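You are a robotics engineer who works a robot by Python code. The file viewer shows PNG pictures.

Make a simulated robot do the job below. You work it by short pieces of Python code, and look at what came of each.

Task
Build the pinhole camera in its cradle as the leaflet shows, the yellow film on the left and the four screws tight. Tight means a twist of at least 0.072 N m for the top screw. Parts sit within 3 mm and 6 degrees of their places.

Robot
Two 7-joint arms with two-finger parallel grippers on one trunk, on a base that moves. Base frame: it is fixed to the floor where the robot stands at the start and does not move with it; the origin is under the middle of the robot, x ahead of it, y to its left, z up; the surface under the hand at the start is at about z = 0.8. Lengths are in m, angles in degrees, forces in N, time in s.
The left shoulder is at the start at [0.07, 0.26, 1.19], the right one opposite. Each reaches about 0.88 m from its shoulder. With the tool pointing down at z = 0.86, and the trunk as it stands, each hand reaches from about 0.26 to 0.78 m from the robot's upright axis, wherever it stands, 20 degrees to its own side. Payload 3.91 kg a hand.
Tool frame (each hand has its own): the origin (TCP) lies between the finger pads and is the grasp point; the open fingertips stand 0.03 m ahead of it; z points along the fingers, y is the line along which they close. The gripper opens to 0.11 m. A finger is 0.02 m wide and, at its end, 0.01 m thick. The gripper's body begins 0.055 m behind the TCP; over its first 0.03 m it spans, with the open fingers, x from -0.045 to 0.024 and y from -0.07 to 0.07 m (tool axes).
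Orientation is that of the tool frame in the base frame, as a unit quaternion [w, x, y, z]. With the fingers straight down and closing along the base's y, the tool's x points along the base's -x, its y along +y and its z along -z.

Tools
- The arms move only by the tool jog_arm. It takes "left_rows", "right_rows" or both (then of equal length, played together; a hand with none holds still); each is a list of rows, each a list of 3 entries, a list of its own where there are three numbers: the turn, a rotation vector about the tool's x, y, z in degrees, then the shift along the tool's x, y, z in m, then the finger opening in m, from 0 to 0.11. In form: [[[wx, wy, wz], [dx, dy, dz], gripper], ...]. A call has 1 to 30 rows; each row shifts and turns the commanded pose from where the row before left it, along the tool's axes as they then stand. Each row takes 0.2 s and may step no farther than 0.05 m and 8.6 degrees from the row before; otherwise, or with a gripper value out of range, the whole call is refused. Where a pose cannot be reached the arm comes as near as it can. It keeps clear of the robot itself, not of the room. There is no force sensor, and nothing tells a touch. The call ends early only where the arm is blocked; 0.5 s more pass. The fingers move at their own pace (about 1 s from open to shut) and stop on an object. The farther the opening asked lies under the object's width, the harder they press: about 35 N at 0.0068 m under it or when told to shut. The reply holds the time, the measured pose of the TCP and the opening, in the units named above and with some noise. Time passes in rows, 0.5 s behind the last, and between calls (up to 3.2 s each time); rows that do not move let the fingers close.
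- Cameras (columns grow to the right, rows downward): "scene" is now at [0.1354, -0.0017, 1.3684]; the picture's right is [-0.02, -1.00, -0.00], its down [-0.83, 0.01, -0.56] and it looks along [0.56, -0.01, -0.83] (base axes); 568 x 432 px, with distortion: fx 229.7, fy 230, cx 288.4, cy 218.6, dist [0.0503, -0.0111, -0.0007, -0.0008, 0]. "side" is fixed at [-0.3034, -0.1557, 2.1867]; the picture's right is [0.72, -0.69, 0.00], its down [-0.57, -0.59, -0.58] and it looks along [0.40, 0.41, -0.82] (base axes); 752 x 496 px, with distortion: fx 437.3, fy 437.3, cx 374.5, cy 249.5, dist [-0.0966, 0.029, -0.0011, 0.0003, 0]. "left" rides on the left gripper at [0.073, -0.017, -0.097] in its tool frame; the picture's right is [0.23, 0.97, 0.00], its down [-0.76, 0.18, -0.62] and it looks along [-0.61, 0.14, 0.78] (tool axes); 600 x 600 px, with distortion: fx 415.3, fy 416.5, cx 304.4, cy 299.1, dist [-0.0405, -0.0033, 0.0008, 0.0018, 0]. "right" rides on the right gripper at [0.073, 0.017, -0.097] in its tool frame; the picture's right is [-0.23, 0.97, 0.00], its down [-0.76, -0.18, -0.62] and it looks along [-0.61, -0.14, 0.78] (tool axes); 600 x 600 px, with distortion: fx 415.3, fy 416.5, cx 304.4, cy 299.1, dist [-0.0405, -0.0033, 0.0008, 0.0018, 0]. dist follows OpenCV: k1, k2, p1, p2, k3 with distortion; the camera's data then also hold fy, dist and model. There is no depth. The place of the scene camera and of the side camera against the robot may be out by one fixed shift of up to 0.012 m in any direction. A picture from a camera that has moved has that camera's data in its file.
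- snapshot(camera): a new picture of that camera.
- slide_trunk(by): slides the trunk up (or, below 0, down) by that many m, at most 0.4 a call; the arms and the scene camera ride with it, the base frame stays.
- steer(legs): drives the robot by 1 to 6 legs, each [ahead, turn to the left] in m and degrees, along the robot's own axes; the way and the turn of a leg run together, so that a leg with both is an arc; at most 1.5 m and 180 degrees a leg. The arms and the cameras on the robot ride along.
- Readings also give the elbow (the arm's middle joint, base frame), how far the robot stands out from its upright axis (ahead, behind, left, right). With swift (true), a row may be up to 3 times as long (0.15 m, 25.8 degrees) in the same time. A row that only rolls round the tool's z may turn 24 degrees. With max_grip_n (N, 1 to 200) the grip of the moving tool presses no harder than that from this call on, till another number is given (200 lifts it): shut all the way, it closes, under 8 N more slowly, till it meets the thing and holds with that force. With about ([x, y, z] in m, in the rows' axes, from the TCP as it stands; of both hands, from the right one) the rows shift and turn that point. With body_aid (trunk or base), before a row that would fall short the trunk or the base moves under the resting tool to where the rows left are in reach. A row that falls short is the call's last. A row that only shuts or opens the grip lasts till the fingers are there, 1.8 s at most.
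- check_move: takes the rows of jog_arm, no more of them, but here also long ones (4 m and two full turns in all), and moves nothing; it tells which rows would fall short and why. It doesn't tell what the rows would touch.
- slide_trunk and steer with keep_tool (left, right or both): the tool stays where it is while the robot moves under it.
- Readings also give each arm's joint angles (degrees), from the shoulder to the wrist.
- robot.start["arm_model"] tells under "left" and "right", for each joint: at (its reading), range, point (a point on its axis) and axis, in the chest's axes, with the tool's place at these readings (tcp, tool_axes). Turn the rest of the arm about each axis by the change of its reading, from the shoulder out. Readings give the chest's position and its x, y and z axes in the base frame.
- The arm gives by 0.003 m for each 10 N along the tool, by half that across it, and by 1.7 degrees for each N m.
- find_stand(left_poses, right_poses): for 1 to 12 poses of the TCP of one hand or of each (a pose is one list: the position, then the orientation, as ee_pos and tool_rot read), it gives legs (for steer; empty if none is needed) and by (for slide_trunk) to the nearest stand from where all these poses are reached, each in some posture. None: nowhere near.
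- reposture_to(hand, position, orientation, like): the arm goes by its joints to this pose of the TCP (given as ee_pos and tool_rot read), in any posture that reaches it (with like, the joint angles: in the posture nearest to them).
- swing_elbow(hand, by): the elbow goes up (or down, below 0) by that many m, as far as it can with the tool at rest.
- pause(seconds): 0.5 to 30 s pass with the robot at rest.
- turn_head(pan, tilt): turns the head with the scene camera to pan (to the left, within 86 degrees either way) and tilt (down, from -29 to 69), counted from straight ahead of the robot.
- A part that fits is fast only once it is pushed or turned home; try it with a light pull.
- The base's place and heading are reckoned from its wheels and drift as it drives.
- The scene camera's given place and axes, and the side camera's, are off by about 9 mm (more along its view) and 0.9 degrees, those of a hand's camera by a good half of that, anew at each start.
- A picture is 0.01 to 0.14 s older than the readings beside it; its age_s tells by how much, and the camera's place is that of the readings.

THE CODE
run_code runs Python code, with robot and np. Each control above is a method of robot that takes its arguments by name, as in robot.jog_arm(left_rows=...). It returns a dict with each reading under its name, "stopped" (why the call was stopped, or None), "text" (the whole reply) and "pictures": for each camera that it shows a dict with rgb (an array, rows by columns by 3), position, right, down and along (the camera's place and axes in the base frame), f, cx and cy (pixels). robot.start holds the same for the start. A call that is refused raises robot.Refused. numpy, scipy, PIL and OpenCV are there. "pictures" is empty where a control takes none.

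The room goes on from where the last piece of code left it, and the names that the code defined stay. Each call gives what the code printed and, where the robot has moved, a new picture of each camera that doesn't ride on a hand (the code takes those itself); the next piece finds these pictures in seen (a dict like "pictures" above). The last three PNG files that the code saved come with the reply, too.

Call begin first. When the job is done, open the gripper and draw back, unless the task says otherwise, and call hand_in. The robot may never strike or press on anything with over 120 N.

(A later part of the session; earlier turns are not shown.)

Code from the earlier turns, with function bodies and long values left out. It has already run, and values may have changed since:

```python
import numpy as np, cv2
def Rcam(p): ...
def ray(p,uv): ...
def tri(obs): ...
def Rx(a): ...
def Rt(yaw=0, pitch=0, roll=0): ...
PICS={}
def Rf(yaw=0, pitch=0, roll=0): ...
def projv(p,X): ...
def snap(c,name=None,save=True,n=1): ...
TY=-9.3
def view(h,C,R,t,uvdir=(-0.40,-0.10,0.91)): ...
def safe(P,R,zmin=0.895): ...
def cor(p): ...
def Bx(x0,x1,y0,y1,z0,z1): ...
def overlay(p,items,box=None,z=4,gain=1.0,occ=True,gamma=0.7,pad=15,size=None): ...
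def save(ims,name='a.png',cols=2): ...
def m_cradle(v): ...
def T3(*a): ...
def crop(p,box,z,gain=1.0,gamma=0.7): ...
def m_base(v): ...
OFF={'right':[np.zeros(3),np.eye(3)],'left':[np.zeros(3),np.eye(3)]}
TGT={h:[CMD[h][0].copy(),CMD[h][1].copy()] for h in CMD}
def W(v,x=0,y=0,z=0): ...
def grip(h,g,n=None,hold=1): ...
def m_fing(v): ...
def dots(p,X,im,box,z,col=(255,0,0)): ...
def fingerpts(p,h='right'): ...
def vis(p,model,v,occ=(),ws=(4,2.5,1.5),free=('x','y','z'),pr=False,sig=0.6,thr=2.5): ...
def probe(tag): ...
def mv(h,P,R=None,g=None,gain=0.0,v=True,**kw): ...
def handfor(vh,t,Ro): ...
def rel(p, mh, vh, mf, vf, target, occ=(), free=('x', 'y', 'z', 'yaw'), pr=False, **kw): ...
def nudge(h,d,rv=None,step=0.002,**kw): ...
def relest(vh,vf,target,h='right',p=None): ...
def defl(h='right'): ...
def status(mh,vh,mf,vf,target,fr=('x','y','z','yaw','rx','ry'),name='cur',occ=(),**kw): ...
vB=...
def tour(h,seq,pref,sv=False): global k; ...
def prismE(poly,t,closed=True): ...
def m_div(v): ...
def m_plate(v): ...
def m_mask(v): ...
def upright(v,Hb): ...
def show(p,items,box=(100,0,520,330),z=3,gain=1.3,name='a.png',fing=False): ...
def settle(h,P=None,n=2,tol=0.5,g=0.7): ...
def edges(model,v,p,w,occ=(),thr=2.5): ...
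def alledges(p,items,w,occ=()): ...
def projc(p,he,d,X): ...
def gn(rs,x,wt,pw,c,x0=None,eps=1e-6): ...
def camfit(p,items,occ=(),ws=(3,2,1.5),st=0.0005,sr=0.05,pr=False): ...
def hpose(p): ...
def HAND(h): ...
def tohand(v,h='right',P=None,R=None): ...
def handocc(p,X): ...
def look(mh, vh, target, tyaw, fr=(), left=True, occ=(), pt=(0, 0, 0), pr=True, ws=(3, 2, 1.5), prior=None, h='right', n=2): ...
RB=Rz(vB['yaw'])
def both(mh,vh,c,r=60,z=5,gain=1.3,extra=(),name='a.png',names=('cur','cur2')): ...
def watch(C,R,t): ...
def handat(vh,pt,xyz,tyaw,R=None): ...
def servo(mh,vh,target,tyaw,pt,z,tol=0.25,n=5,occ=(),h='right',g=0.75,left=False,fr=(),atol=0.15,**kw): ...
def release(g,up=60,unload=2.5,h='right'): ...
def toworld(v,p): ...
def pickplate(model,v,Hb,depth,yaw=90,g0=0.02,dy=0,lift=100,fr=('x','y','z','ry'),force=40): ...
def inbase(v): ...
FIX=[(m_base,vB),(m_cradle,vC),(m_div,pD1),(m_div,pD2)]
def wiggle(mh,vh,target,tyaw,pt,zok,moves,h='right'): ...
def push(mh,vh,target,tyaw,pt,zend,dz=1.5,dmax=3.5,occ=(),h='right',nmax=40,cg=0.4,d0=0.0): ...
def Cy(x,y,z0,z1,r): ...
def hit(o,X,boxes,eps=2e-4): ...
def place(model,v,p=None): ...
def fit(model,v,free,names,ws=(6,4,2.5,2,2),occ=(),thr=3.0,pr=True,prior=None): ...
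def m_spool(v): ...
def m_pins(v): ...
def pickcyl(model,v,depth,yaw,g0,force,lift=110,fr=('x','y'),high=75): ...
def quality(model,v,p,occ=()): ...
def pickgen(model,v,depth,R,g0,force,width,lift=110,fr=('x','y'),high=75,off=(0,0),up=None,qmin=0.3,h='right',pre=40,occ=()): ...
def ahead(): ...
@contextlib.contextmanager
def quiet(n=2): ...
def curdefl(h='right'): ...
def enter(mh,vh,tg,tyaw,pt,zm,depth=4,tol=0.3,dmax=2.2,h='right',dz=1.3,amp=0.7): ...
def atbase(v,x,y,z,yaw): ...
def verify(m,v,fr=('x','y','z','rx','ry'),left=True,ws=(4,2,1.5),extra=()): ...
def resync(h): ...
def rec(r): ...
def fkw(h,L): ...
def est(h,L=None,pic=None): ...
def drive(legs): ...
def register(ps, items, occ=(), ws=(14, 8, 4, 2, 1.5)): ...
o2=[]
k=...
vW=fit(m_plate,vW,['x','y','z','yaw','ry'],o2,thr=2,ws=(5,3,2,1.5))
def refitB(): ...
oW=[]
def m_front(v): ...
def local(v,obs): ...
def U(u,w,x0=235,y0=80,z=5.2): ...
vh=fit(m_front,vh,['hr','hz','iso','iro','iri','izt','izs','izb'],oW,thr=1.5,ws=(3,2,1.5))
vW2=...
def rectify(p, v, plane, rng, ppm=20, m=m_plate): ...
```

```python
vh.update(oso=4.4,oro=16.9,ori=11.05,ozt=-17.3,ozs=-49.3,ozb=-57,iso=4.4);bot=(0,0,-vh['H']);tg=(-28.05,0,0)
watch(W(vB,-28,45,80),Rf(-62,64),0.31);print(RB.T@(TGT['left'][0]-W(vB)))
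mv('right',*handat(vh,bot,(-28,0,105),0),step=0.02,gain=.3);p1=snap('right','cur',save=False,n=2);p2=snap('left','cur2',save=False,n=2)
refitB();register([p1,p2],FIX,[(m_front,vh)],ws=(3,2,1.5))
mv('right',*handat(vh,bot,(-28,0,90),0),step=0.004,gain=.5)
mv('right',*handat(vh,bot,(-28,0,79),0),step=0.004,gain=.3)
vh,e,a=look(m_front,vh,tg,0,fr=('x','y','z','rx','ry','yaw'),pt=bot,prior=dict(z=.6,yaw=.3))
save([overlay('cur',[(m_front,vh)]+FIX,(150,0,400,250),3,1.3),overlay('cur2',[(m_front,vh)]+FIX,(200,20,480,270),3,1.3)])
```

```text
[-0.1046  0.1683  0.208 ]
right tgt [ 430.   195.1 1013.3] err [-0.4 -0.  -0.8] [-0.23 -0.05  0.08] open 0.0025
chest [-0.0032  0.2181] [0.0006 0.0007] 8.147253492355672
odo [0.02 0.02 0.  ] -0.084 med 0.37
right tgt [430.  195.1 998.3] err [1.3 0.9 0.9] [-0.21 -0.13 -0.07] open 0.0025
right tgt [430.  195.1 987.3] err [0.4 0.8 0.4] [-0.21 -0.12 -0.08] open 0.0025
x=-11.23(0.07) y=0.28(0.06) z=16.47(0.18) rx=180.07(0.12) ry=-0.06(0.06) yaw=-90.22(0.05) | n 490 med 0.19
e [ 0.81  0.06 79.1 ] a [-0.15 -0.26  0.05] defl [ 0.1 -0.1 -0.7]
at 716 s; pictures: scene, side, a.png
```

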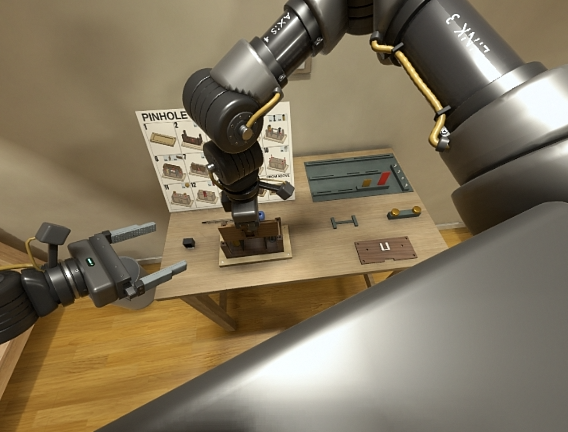

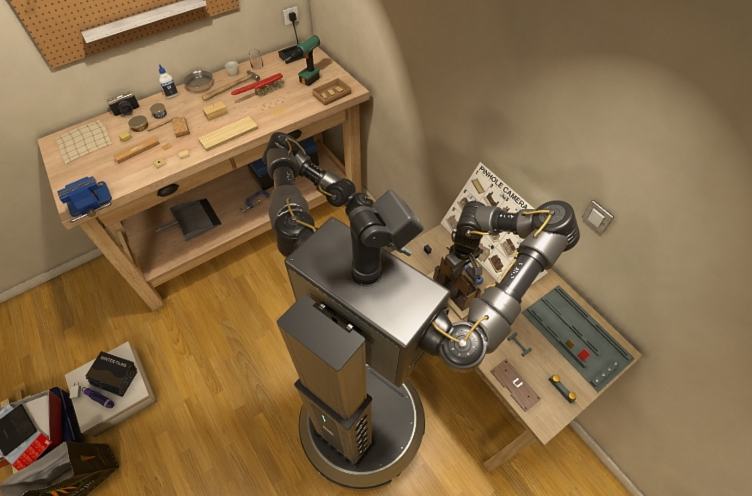

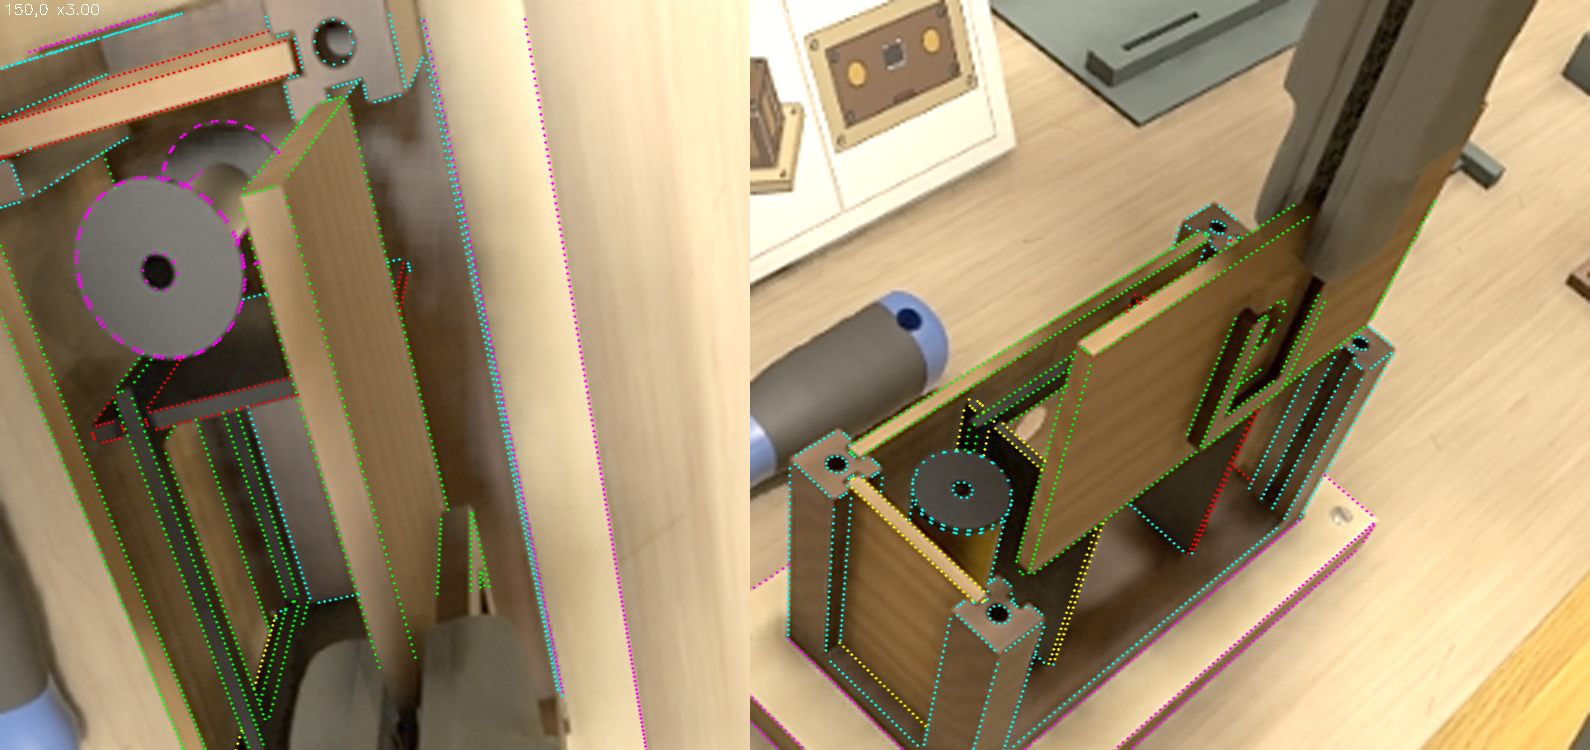

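```python
vh,e,a,d0=enter(m_front,vh,tg,0,bot,68)
vh,e,a=look(m_front,vh,tg,0,fr=('x','y','z','rx','ry','yaw'),pt=bot,prior=dict(z=.6,yaw=.3))
if e[2]<64.5 and abs(a[0])<0.8:
    with quiet(3): vh,e,a=push(m_front,vh,tg,0,bot,6,dz=4,dmax=3,d0=d0)
    with quiet(3): vh,e,a=push(m_front,vh,tg,0,bot,-2,dz=1.3,dmax=2.7,d0=d0)
    if e[2]<1.5:
        release(0.012,55,unload=2.5)
        pW=verify(m_front,atbase(vh,-28.05,0,67.6,0),fr=('x','y','z','rx','ry','yaw'))
        save([overlay(n,[(m_front,pW)]+FIX,size=(700,600),gain=1.3,pad=40) for n in ('cur','cur2')],'b.png')
        FIX.append((m_front,pW))
```

```text
(9 lines)
e [ 0.05  0.89 68.31] a [-0.1   0.26  0.03] defl [ 0.2  0.3 -1.4]
(5 lines)
e [-0.27 -0.23 65.88] a [-0.08  0.19  0.  ] defl [-0.4 -0.3  0.1]
e [-0.21 -0.16 64.42] a [-0.1  0.3  0. ] defl [-0.2 -0.2 -0.1]
e [-0.24 -0.06 63.1 ] a [-0.12  0.29  0.01] defl [-0.2 -0.  -0.1]
x=-11.21(0.07) y=0.28(0.06) z=16.24(0.19) rx=180.07(0.15) ry=0.06(0.06) yaw=-90.13(0.06) | n 481 med 0.19
e [-0.1  -0.07 63.34] a [-0.12  0.17 -0.08] defl [-0.2 -0.  -0.1]
(11 lines)
e [ 0.28 -0.32 28.63] a [ 0.    0.19 -0.02] defl [ 0.4 -0.4  1.2]
e [ 0.35 -0.16 24.43] a [-0.03  0.17 -0.  ] defl [ 0.5 -0.3  1. ]
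e [ 0.31  0.05 21.86] a [-0.03  0.17  0.02] defl [ 0.6 -0.1  2.4]
(1 lines)
e [ 0.04  0.33 19.85] a [-0.01  0.17 -0.05] defl [0.3 0.2 1.7]
at 733 s; pictures: scene, side
```

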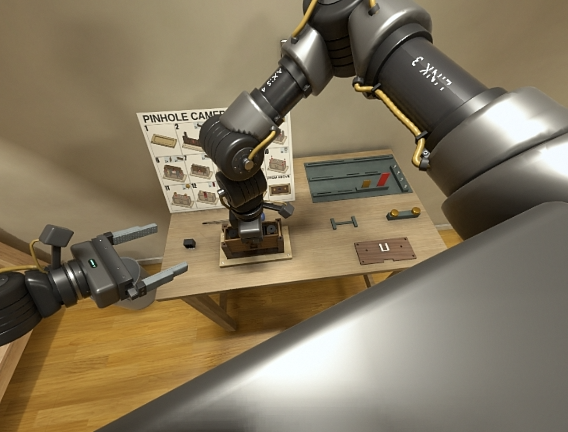

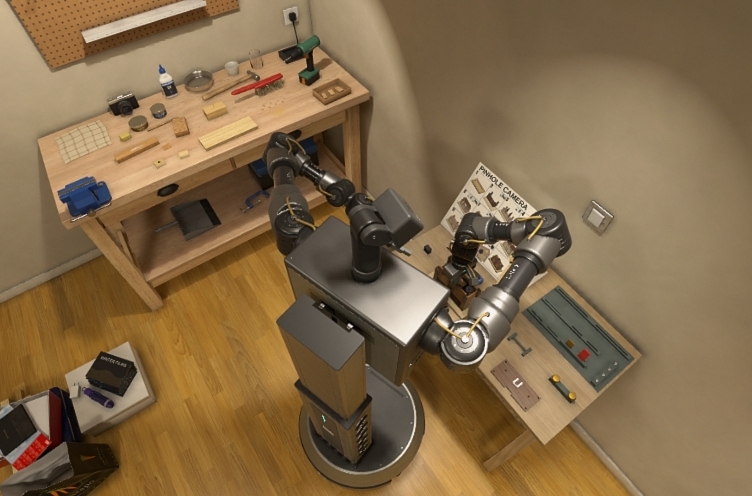

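```python
d0=1.0
vh,e,a=push(m_front,vh,tg,0,bot,5,dz=3,dmax=3,d0=d0)
vh,e,a=push(m_front,vh,tg,0,bot,-2,dz=1.3,dmax=3.0,d0=d0)
if e[2]<1.5:
    release(0.012,55,unload=2.5)
    pW=verify(m_front,atbase(vh,-28.05,0,67.6,0),fr=('x','y','z','rx','ry','yaw'))
    save([overlay(n,[(m_front,pW)]+FIX,size=(700,600),gain=1.3,pad=40) for n in ('cur','cur2')],'b.png')
    FIX.append((m_front,pW))
```

```text
e [ 0.26 -0.32 18.04] a [ 0.02  0.14 -0.05] defl [ 0.5 -0.5  2.9]
e [ 0.94 -0.16 13.24] a [-0.13 -0.2  -0.1 ] defl [ 0.6 -0.3  1.1]
e [ 0.7  -0.32 11.23] a [-0.17 -0.19 -0.08] defl [ 0.8 -0.4  2.1]
e [ 0.54 -0.18  6.6 ] a [-0.12 -0.27 -0.12] defl [ 0.8 -0.4  0.5]
e [ 0.22 -0.25  4.68] a [-0.2  -0.34 -0.08] defl [ 0.6 -0.4  1.5]
e [ 0.2  -0.18  3.33] a [-0.21 -0.31 -0.07] defl [ 0.6 -0.3  1.5]
e [0.21 0.02 3.27] a [-0.14 -0.3  -0.07] defl [ 0.6 -0.2  2.7]
e [ 0.22 -0.26  1.98] a [-0.02 -0.3  -0.11] defl [ 0.6 -0.7  2.7]
e [ 0.3  -0.17  0.58] a [-0.1  -0.26 -0.07] defl [ 0.8 -0.5  2.6]
e [ 0.39 -0.2   0.37] a [-0.02 -0.38 -0.1 ] defl [ 0.8 -0.6  3.7]
e [ 0.38 -0.12  0.41] a [ 0.04 -0.52 -0.09] defl [ 0.7 -0.6  5. ]
opening 0.0117 
x=431.66(0.08) y=205.89(0.14) z=891.69(0.32) rx=0.15(0.31) ry=-0.11(0.08) yaw=-9.42(0.09) | n 523 med 0.22
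(array([-27.73,  -0.16,  68.11]), array([-0.03, -0.11,  0.15])) ['0.83', '0.89']
at 745 s; pictures: scene, side, b.png
```

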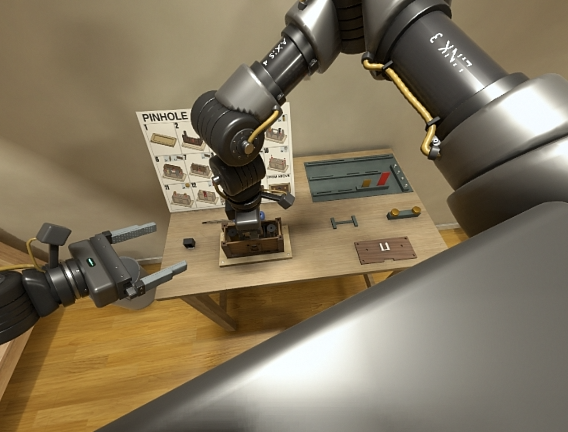

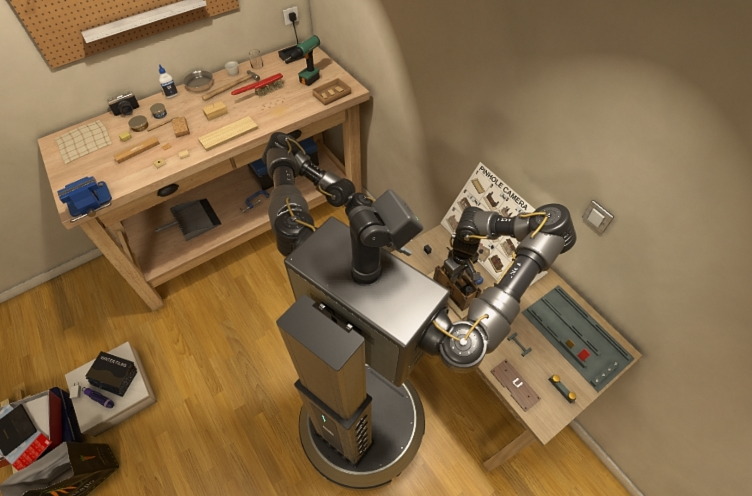

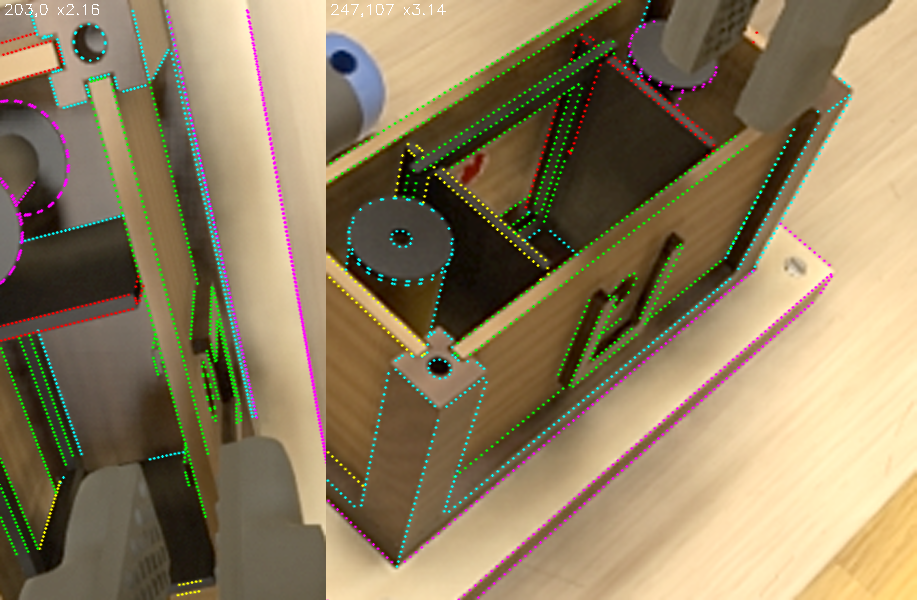

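```python
nudge('right',[0,0,40],step=0.02)
OFF['right'][0][2]+=0.001
mv('right',[0.52,-0.1,1.0],Rt(100),0.11,v=False)
Cb=(0.563,-0.245,0.86)
o=tour('right',[(Cb,Rt(81),0.2),(Cb,Rt(135),0.2),(Cb,Rf(TY,35),0.21)],'R')
vBr=dict(x=567.3,y=-217.6,z=852,yaw=-9.45,rx=0,ry=0,w=26,t=2,H=31);vSh=dict(vBr,x=557.6,y=-271.7,z=878.7,H=57.5)
N_=o+['R35','R33','R32','R1','R30','R34','R65','R63']
vBr=fit(m_plate,vBr,['x','y','z','yaw','ry','w','t','H'],N_,thr=2,ws=(5,3,2,1.5),occ=[(m_plate,vSh)]);vSh=fit(m_plate,vSh,['x','y','z','yaw','ry','w','t','H'],N_,thr=2,ws=(5,3,2,1.5),occ=[(m_plate,vBr)])
save([overlay(n,[(m_plate,vBr),(m_plate,vSh)],(190,50,430,260),2.2,1.2) for n in o],cols=3)
```

```text
['R70', 'R71', 'R72']
x=566.77(0.04) y=-217.08(0.06) z=853.87(0.13) yaw=-9.40(0.19) ry=0.40(0.11) w=25.99(0.12) t=1.56(0.07) H=34.52(0.25) | n 917 med 0.43
x=557.28(0.03) y=-271.20(0.04) z=880.71(0.09) yaw=-9.40(0.13) ry=-0.40(0.05) w=25.88(0.07) t=1.79(0.05) H=61.17(0.22) | n 1184 med 0.37
at 753 s; pictures: scene, side, a.png
```

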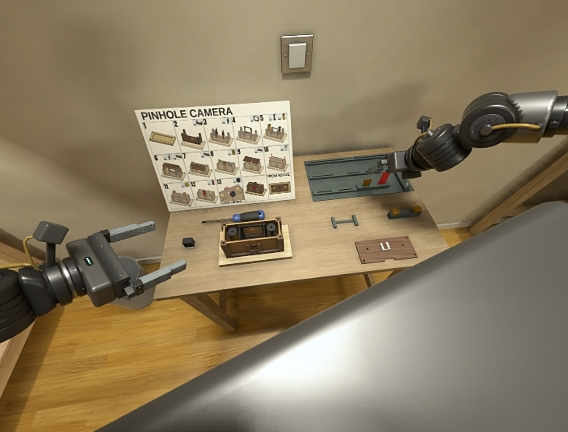

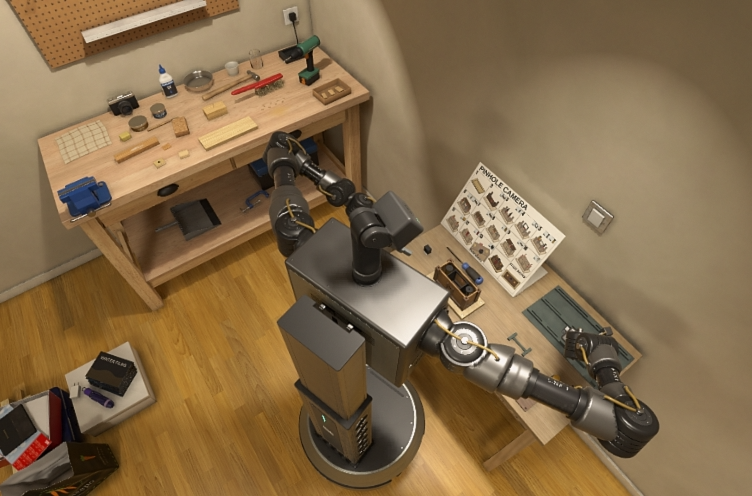

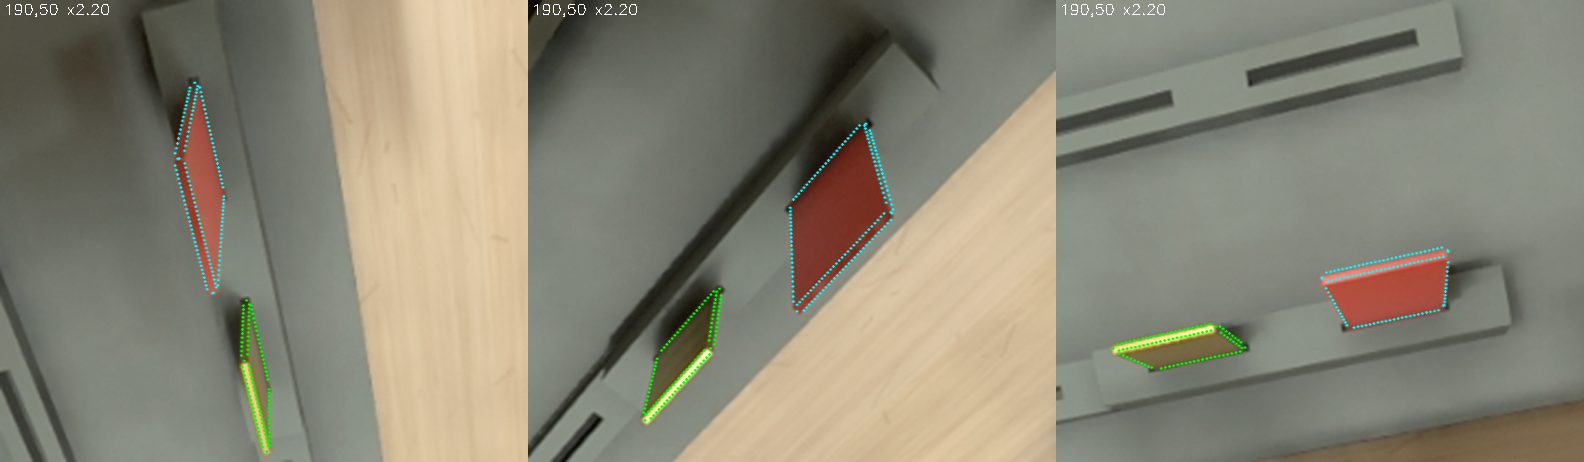

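```python
watch(W(vB,-24,0,65),Rf(-112,66),0.29);print(RB.T@(TGT['left'][0]-W(vB)))
vBr.update(ry=0,t=2);vSh.update(ry=0,t=2)
mv('right',W(vBr,0,0,100),Rt(100),0.014,hold=3,v=False)
vh=pickgen(m_plate,vBr,7,Rt(vBr['yaw']+90),0.014,30,0.002,lift=110,fr=('x','y','z'),occ=[(m_plate,vSh)])
vh.update(H=40,yaw=-90,y=0.05);bot=(0,0,-40)
p=snap('right','H1',save=False,n=3);vh=fit(m_plate,vh,['x','y','rx','ry','H'],[p],thr=2,ws=(5,3,2,1.5))
tg=(-24.3,-0.15,0)
mv('right',*handat(vh,bot,(-20,-100,110),0),step=0.03,v=False)
mv('right',*handat(vh,bot,(-22,0,100),0),step=0.02,gain=.3)
mv('right',*handat(vh,bot,(-22.5,0,78),0),step=0.004,gain=.3)
vh,e,a=look(m_plate,vh,tg,0,fr=('x','y','z','rx','ry','H','t'),pt=bot,prior=dict(z=.6),ws=(5,3,2,1.5))
both(m_plate,vh,W(vB,-24,0,78),75,5)
```

```text
[0.0173 0.1296 0.1732]
x=566.53(0.10) y=-216.62(0.25) z=853.91(0.29) | n 88 med 0.36
quality 0.79
settled [0.3 0.2 0.9]
opening 0.001 
[ 0.  -0.2  1.5] {'x': -0.17, 'y': 0.02, 'z': 24.49, 'yaw': -90.05, 'rx': -179.98, 'ry': 0.03}
[-1.1 -0.9  0.8]
x=-0.18(0.27) y=-0.01(0.20) rx=-183.06(1.31) ry=-1.43(0.53) H=42.40(2.64) | n 62 med 0.26
right tgt [436.5 203.8 988. ] err [ 2.   0.3 -1.5] [ 0.01 -0.04  0.19] open 0.001
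right tgt [436.  203.8 966. ] err [-1.   0.2  0.3] [ 0.08 -0.02 -0.18] open 0.001
x=0.12(0.33) y=0.11(0.17) z=24.43(0.58) rx=-184.13(0.71) ry=-1.66(0.31) H=41.20(0.92) t=1.90(0.11) | n 121 med 0.16
e [ 0.29 -0.33 78.3 ] a [-0.98  0.21 -0.21] defl [-0.9  0.5  0.2]
at 775 s; pictures: scene, side, a.png
```

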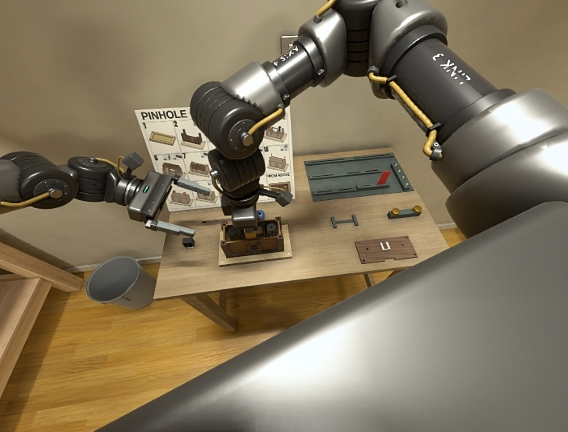

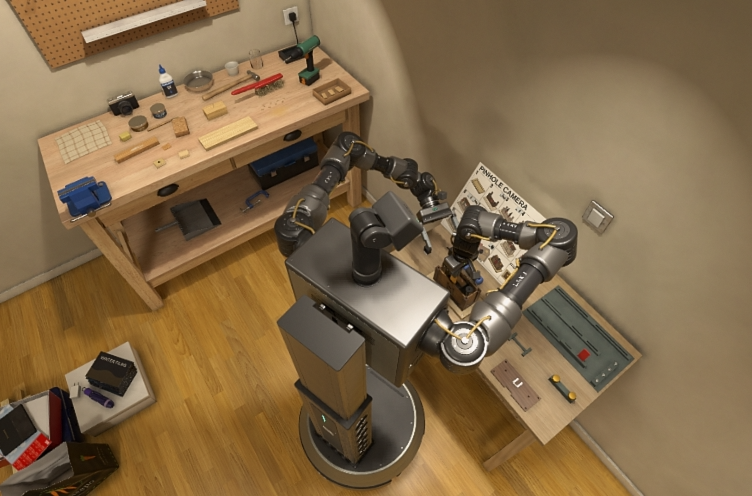

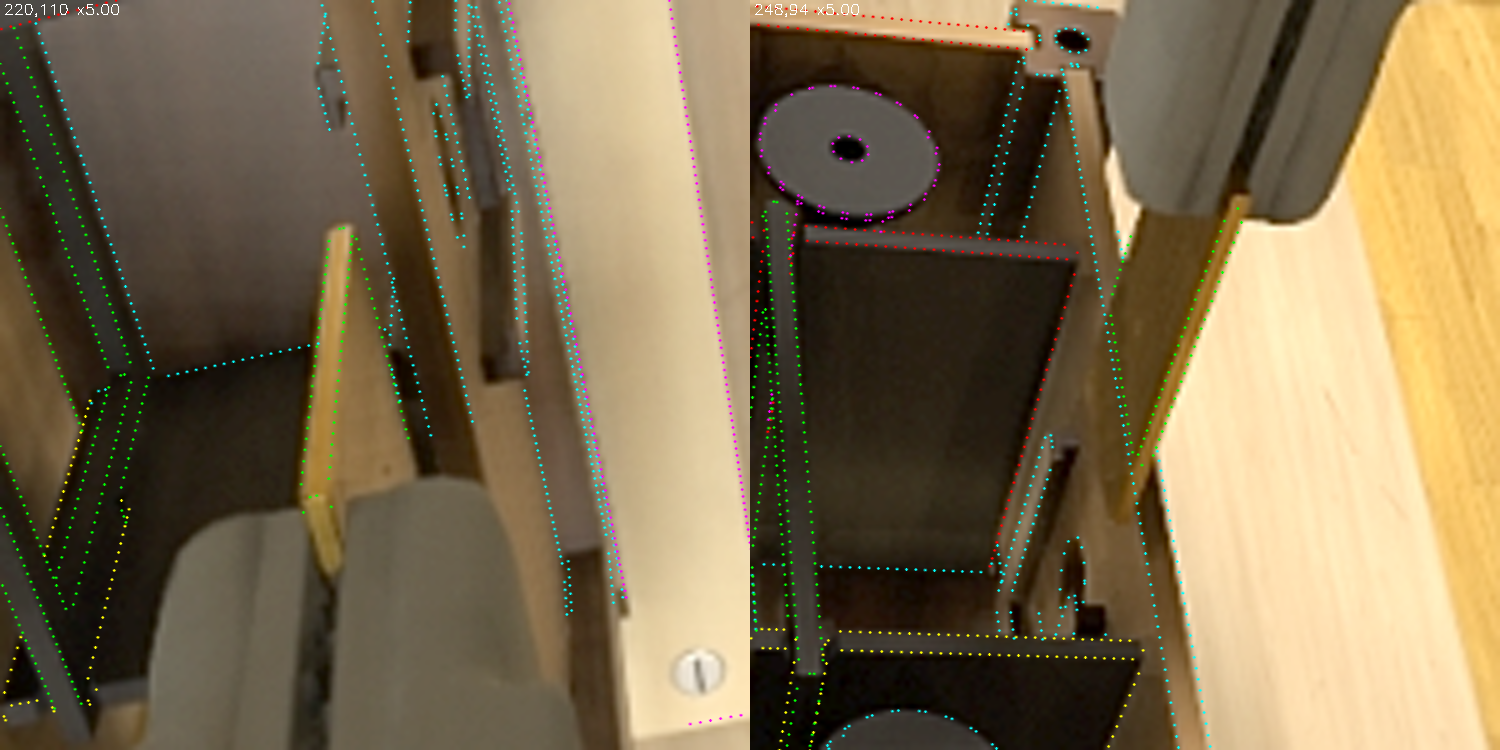

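```python
vh.update(H=47,rx=-180,ry=0,x=-0.2,y=0.05,z=24.4)
vh=fit(m_plate,vh,['x','y','z','rx','ry','H'],['cur','cur2'],ws=(5,3,2,1.5),occ=FIX,thr=2,prior=dict(z=.6))
save([overlay('cur',[(m_plate,vh)],(250,140,330,240),7,1.3),overlay('cur2',[(m_plate,vh)],(290,115,380,215),7,1.3)])
```

```text
x=-0.32(0.34) y=-0.10(0.17) z=24.50(0.58) rx=-180.68(0.54) ry=-0.47(0.25) H=49.30(0.79) | n 140 med 0.14
at 775 s; pictures: a.png
```

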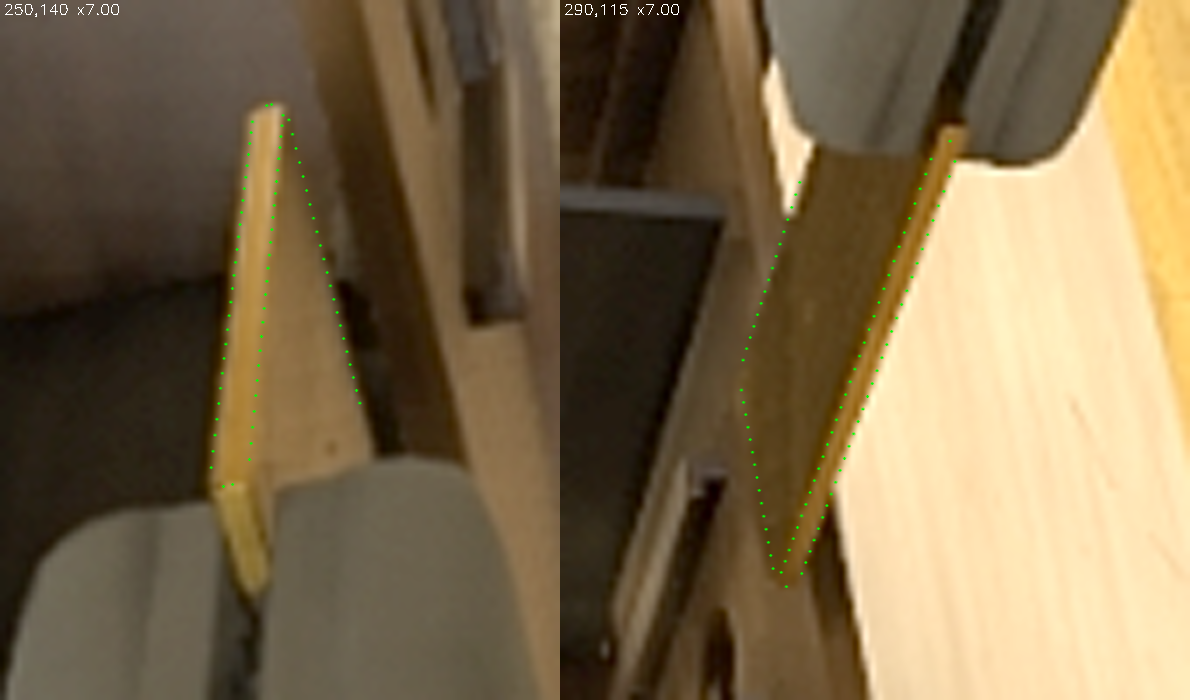

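```python
vh.update(H=51.2);bot=(0,0,-51.2)
vh,e,a=look(m_plate,vh,tg,0,fr=('x','y','rx','ry'),pt=bot)
tg=(-24.2,-0.15,0)
with quiet(2): vh,e,a=servo(m_plate,vh,(-23.7,-0.15,0),0,bot,59,tol=0.5,n=3)
vh,e,a=look(m_plate,vh,tg,0,fr=('x','y','rx','ry'),pt=bot)
vh,e,a,d0=enter(m_plate,vh,tg,0,bot,50.4,dmax=2.0,dz=1.2)
vh,e,a=look(m_plate,vh,tg,0,fr=('x','y','z','rx','ry'),pt=bot,prior=dict(z=.6))
both(m_plate,vh,W(vB,-24,0,60),65,5.7)
```

```text
x=-0.37(0.25) y=-0.10(0.15) rx=-180.31(0.49) ry=-0.28(0.21) | n 144 med 0.15
e [ 1.72  3.38 67.13] a [ 2.84 -1.18 -0.26] defl [-0.9  0.5  0.2]
(4 lines)
e [ 1.09  0.55 58.51] a [ 0.22 -0.25  0.03] defl [-0.4  1.6  0.3]
e [ 0.94 -0.48 59.56] a [ 0.3  -0.22  0.05] defl [0.1 0.6 1. ]
x=-0.58(0.26) y=-0.08(0.16) rx=-180.74(0.50) ry=-0.33(0.21) | n 141 med 0.21
e [ 1.35 -0.66 59.57] a [-0.13 -0.16  0.05] defl [0.1 0.6 1.1]
(9 lines)
e [ 0.15 -0.12 51.77] a [0.09 0.01 0.03] defl [-0.1  0.1  0.6]
(5 lines)
e [-0.81  0.23 47.36] a [0.1  0.02 0.04] defl [-1.4  0.6 -0.2]
e [-0.3  -0.05 46.7 ] a [0.09 0.05 0.08] defl [-1.2  0.3  0.3]
e [-0.05  0.08 45.41] a [0.07 0.   0.08] defl [-1.   0.5  0.2]
x=-0.42(0.29) y=-0.11(0.17) z=24.56(0.53) rx=-180.79(0.93) ry=-0.43(0.38) | n 102 med 0.16
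e [-0.11 -0.11 45.33] a [0.03 0.1  0.08] defl [-1.   0.5  0.2]
at 785 s; pictures: scene, side, a.png
```

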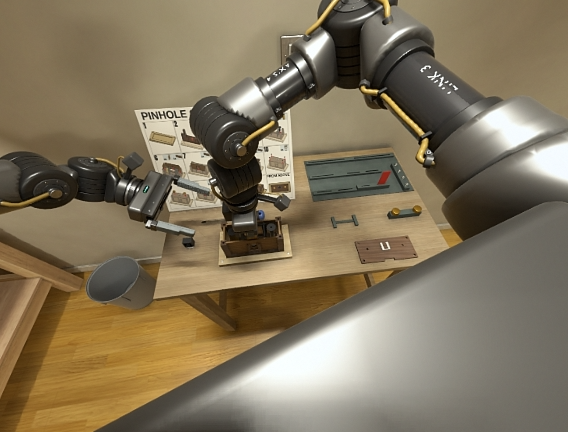

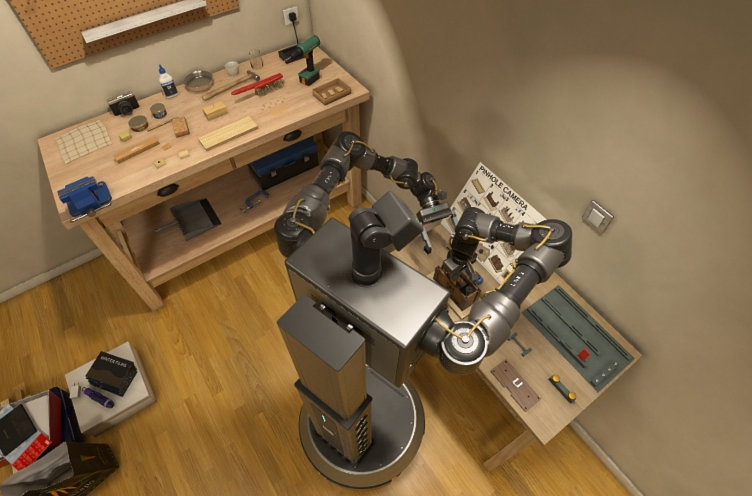

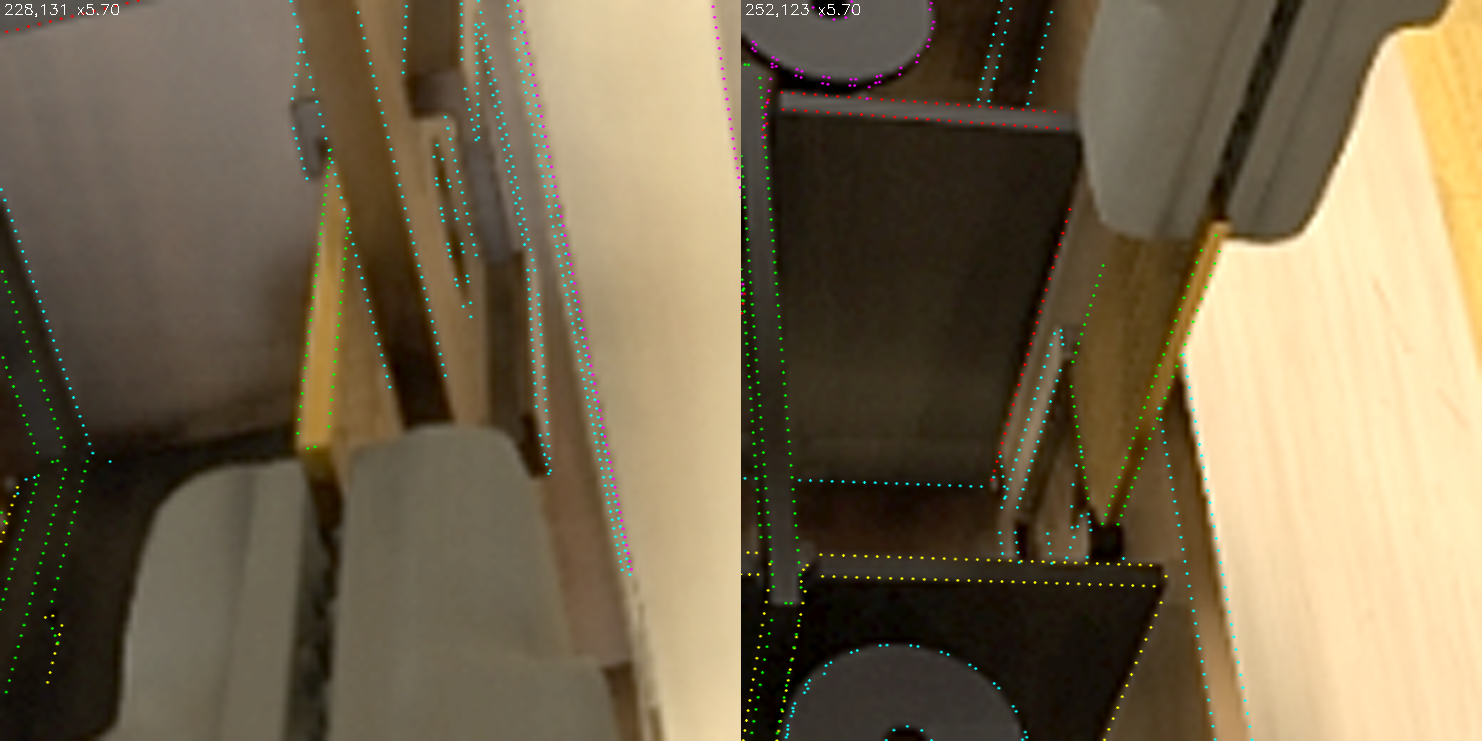

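```python
zrel=67.7+1.5+(30-vh['z'])-vh['H'];print(zrel)
with quiet(3): vh,e,a=push(m_plate,vh,tg,0,bot,zrel+4,dz=3,dmax=3,d0=0.5)
with quiet(2): vh,e,a=push(m_plate,vh,tg,0,bot,zrel+0.6,dz=1.1,dmax=3,d0=0.5)
if e[2]<zrel+2:
    release(0.010,45,unload=0)
    mv('right',W(vB,-10,0,135),Rt(125),0.11,hold=2,v=False)
    o=tour('right',[(W(vB,-24,0,55),Rt(170.6),0.19)],'R')
    pBr=verify(m_plate,atbase(vh,-24.3,0,67,0),fr=('x','y','z'),ws=(5,3,2,1.5))
    save([overlay(n,[(m_plate,pBr)]+FIX,size=(700,600),gain=1.6,pad=30) for n in ('cur','cur2')]+[crop('cur',(240,90,380,210),5,2.0)],'b.png')
```

```text
23.437722368627647
(7 lines)
e [ 0.48  1.16 30.87] a [0.08 0.1  0.03] defl [-0.5  1.9  0.8]
e [-0.19  1.2  28.08] a [0.02 0.09 0.05] defl [-0.9  2.1  1. ]
e [-0.11  1.19 25.84] a [0.05 0.09 0.04] defl [-0.9  2.   1.7]
(1 lines)
e [-0.39  1.18 23.78] a [0.01 0.13 0.03] defl [-1.1  2.1  0.8]
opening 0.0095 
['R73']
x=436.16(0.17) y=206.31(0.13) z=893.48(0.42) | n 133 med 0.28
(array([-23.35,   0.99,  69.9 ]), array([0., 0., 0.])) ['0.95', '0.79']
at 798 s; pictures: scene, side, b.png
```

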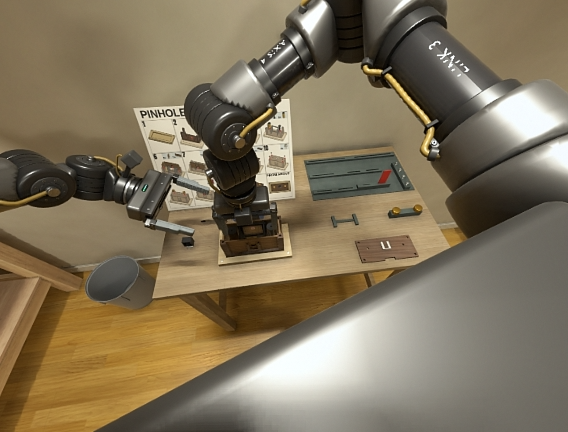

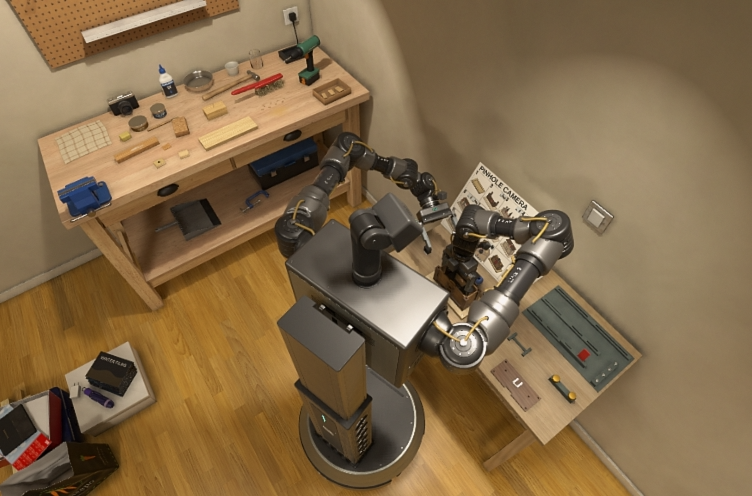

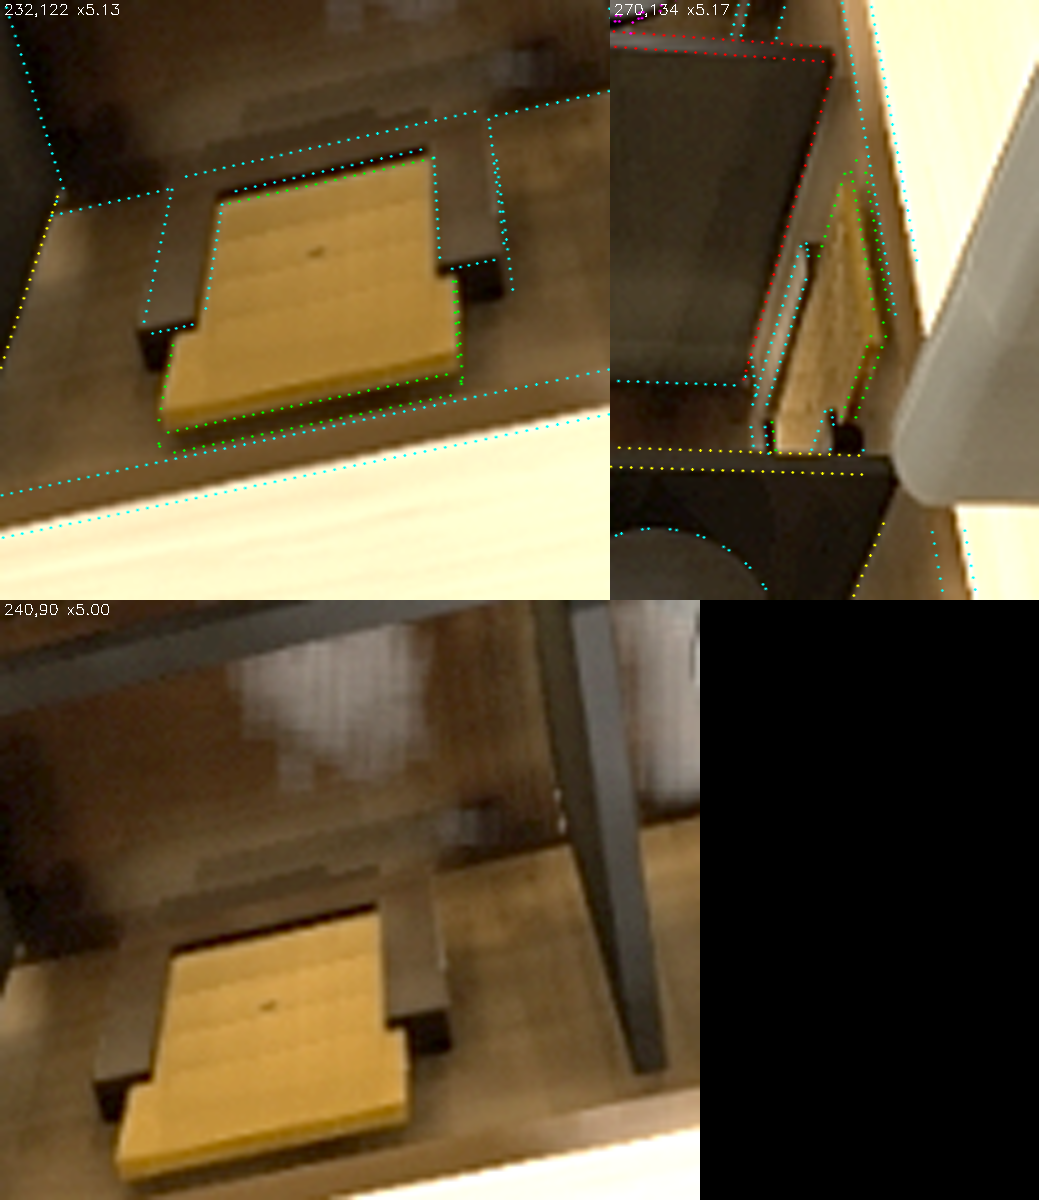

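```python
pBr=fit(m_plate,atbase(vh,-24.0,0.8,65,0),['x','y','z'],['cur','cur2'],ws=(2.5,2,1.5),occ=FIX,thr=2);print(inbase(pBr))
def onplane(p,uv,axis,val):
    pc=cor(PICS[p] if isinstance(p,str) else p);o=RB.T@(pc['position']-W(vB))*1000;d=RB.T@ray(pc,uv);return np.round(o+d*(val-o[axis])/d[axis],1)
xf=inbase(pBr)[0][0]+1
print('pinhole',onplane('cur',U(316,251,232,122,5.13),0,xf),'hole z',67.6+pW['hz'])
save([overlay(n,[(m_plate,pBr)],size=(700,500),gain=1.6,pad=20) for n in ('cur','cur2')],'b.png')
```

```text
x=436.06(0.16) y=206.35(0.13) z=888.99(0.39) | n 118 med 0.16
(array([-23.46,   1.02,  65.41]), array([0., 0., 0.]))
pinhole [-22.5   1.   36.8] hole z 36.33820490745344
at 798 s; pictures: b.png
```

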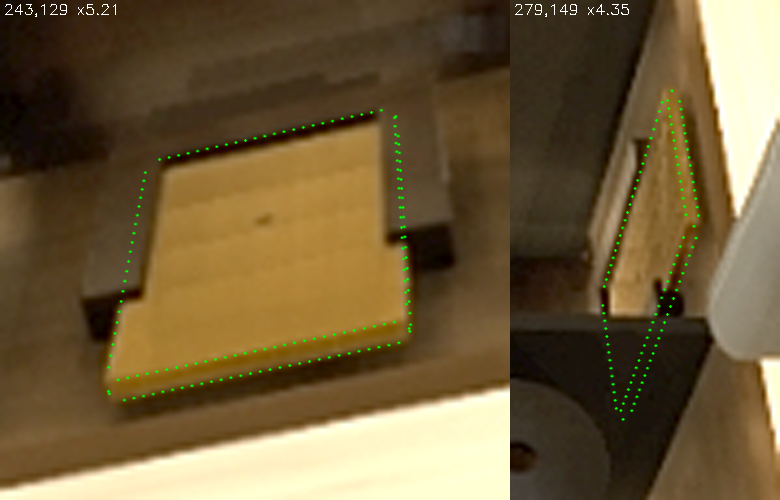

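```python
FIX.append((m_plate,pBr))
watch(W(vB,0,20,70),Rf(-80,62),0.33)
mv('right',[0.45,0.0,0.98],Rt(150),0.11,v=False)
r=rec(robot.slide_trunk(by=0.07,keep_tool='both'));print(r['chest position'],r['stopped']);resync('left');resync('right')
def tour(h,seq,pref,sv=False,zmin=0.905):
    global k
    out=[]
    for C,R,t in seq:
        P=view(h,C,R,t)
        if not safe(P,R,zmin): print('unsafe',P); continue
        try: mv(h,P,R,hold=1,v=False)
        except RuntimeError as e: print(e); continue
        snap(h,pref+'%d'%k,n=2,save=sv);out.append(pref+'%d'%k);k+=1
    print(out);return out
Cl=(0.325,-0.17,0.805)
oLid=tour('right',[(Cl,Rt(171),0.22),(Cl,Rt(125),0.21),(Cl,Rt(81),0.21),((0.325,-0.17,0.81),Rt(171),0.17),((0.325,-0.17,0.81),Rt(171,-15),0.17)],'R',zmin=0.85)
save([crop(n,(0,0,600,370),1.3) for n in oLid[:4]]);save(crop(oLid[-1],(220,80,380,220),6),'b.png')
```

```text
[-0.0034, 0.218, 1.336] None
unsafe [ 0.3205 -0.1694  0.869 ]
unsafe [ 0.3056 -0.167   0.8658]
['R74', 'R75', 'R76']
at 809 s; pictures: scene, side, a.png, b.png
```

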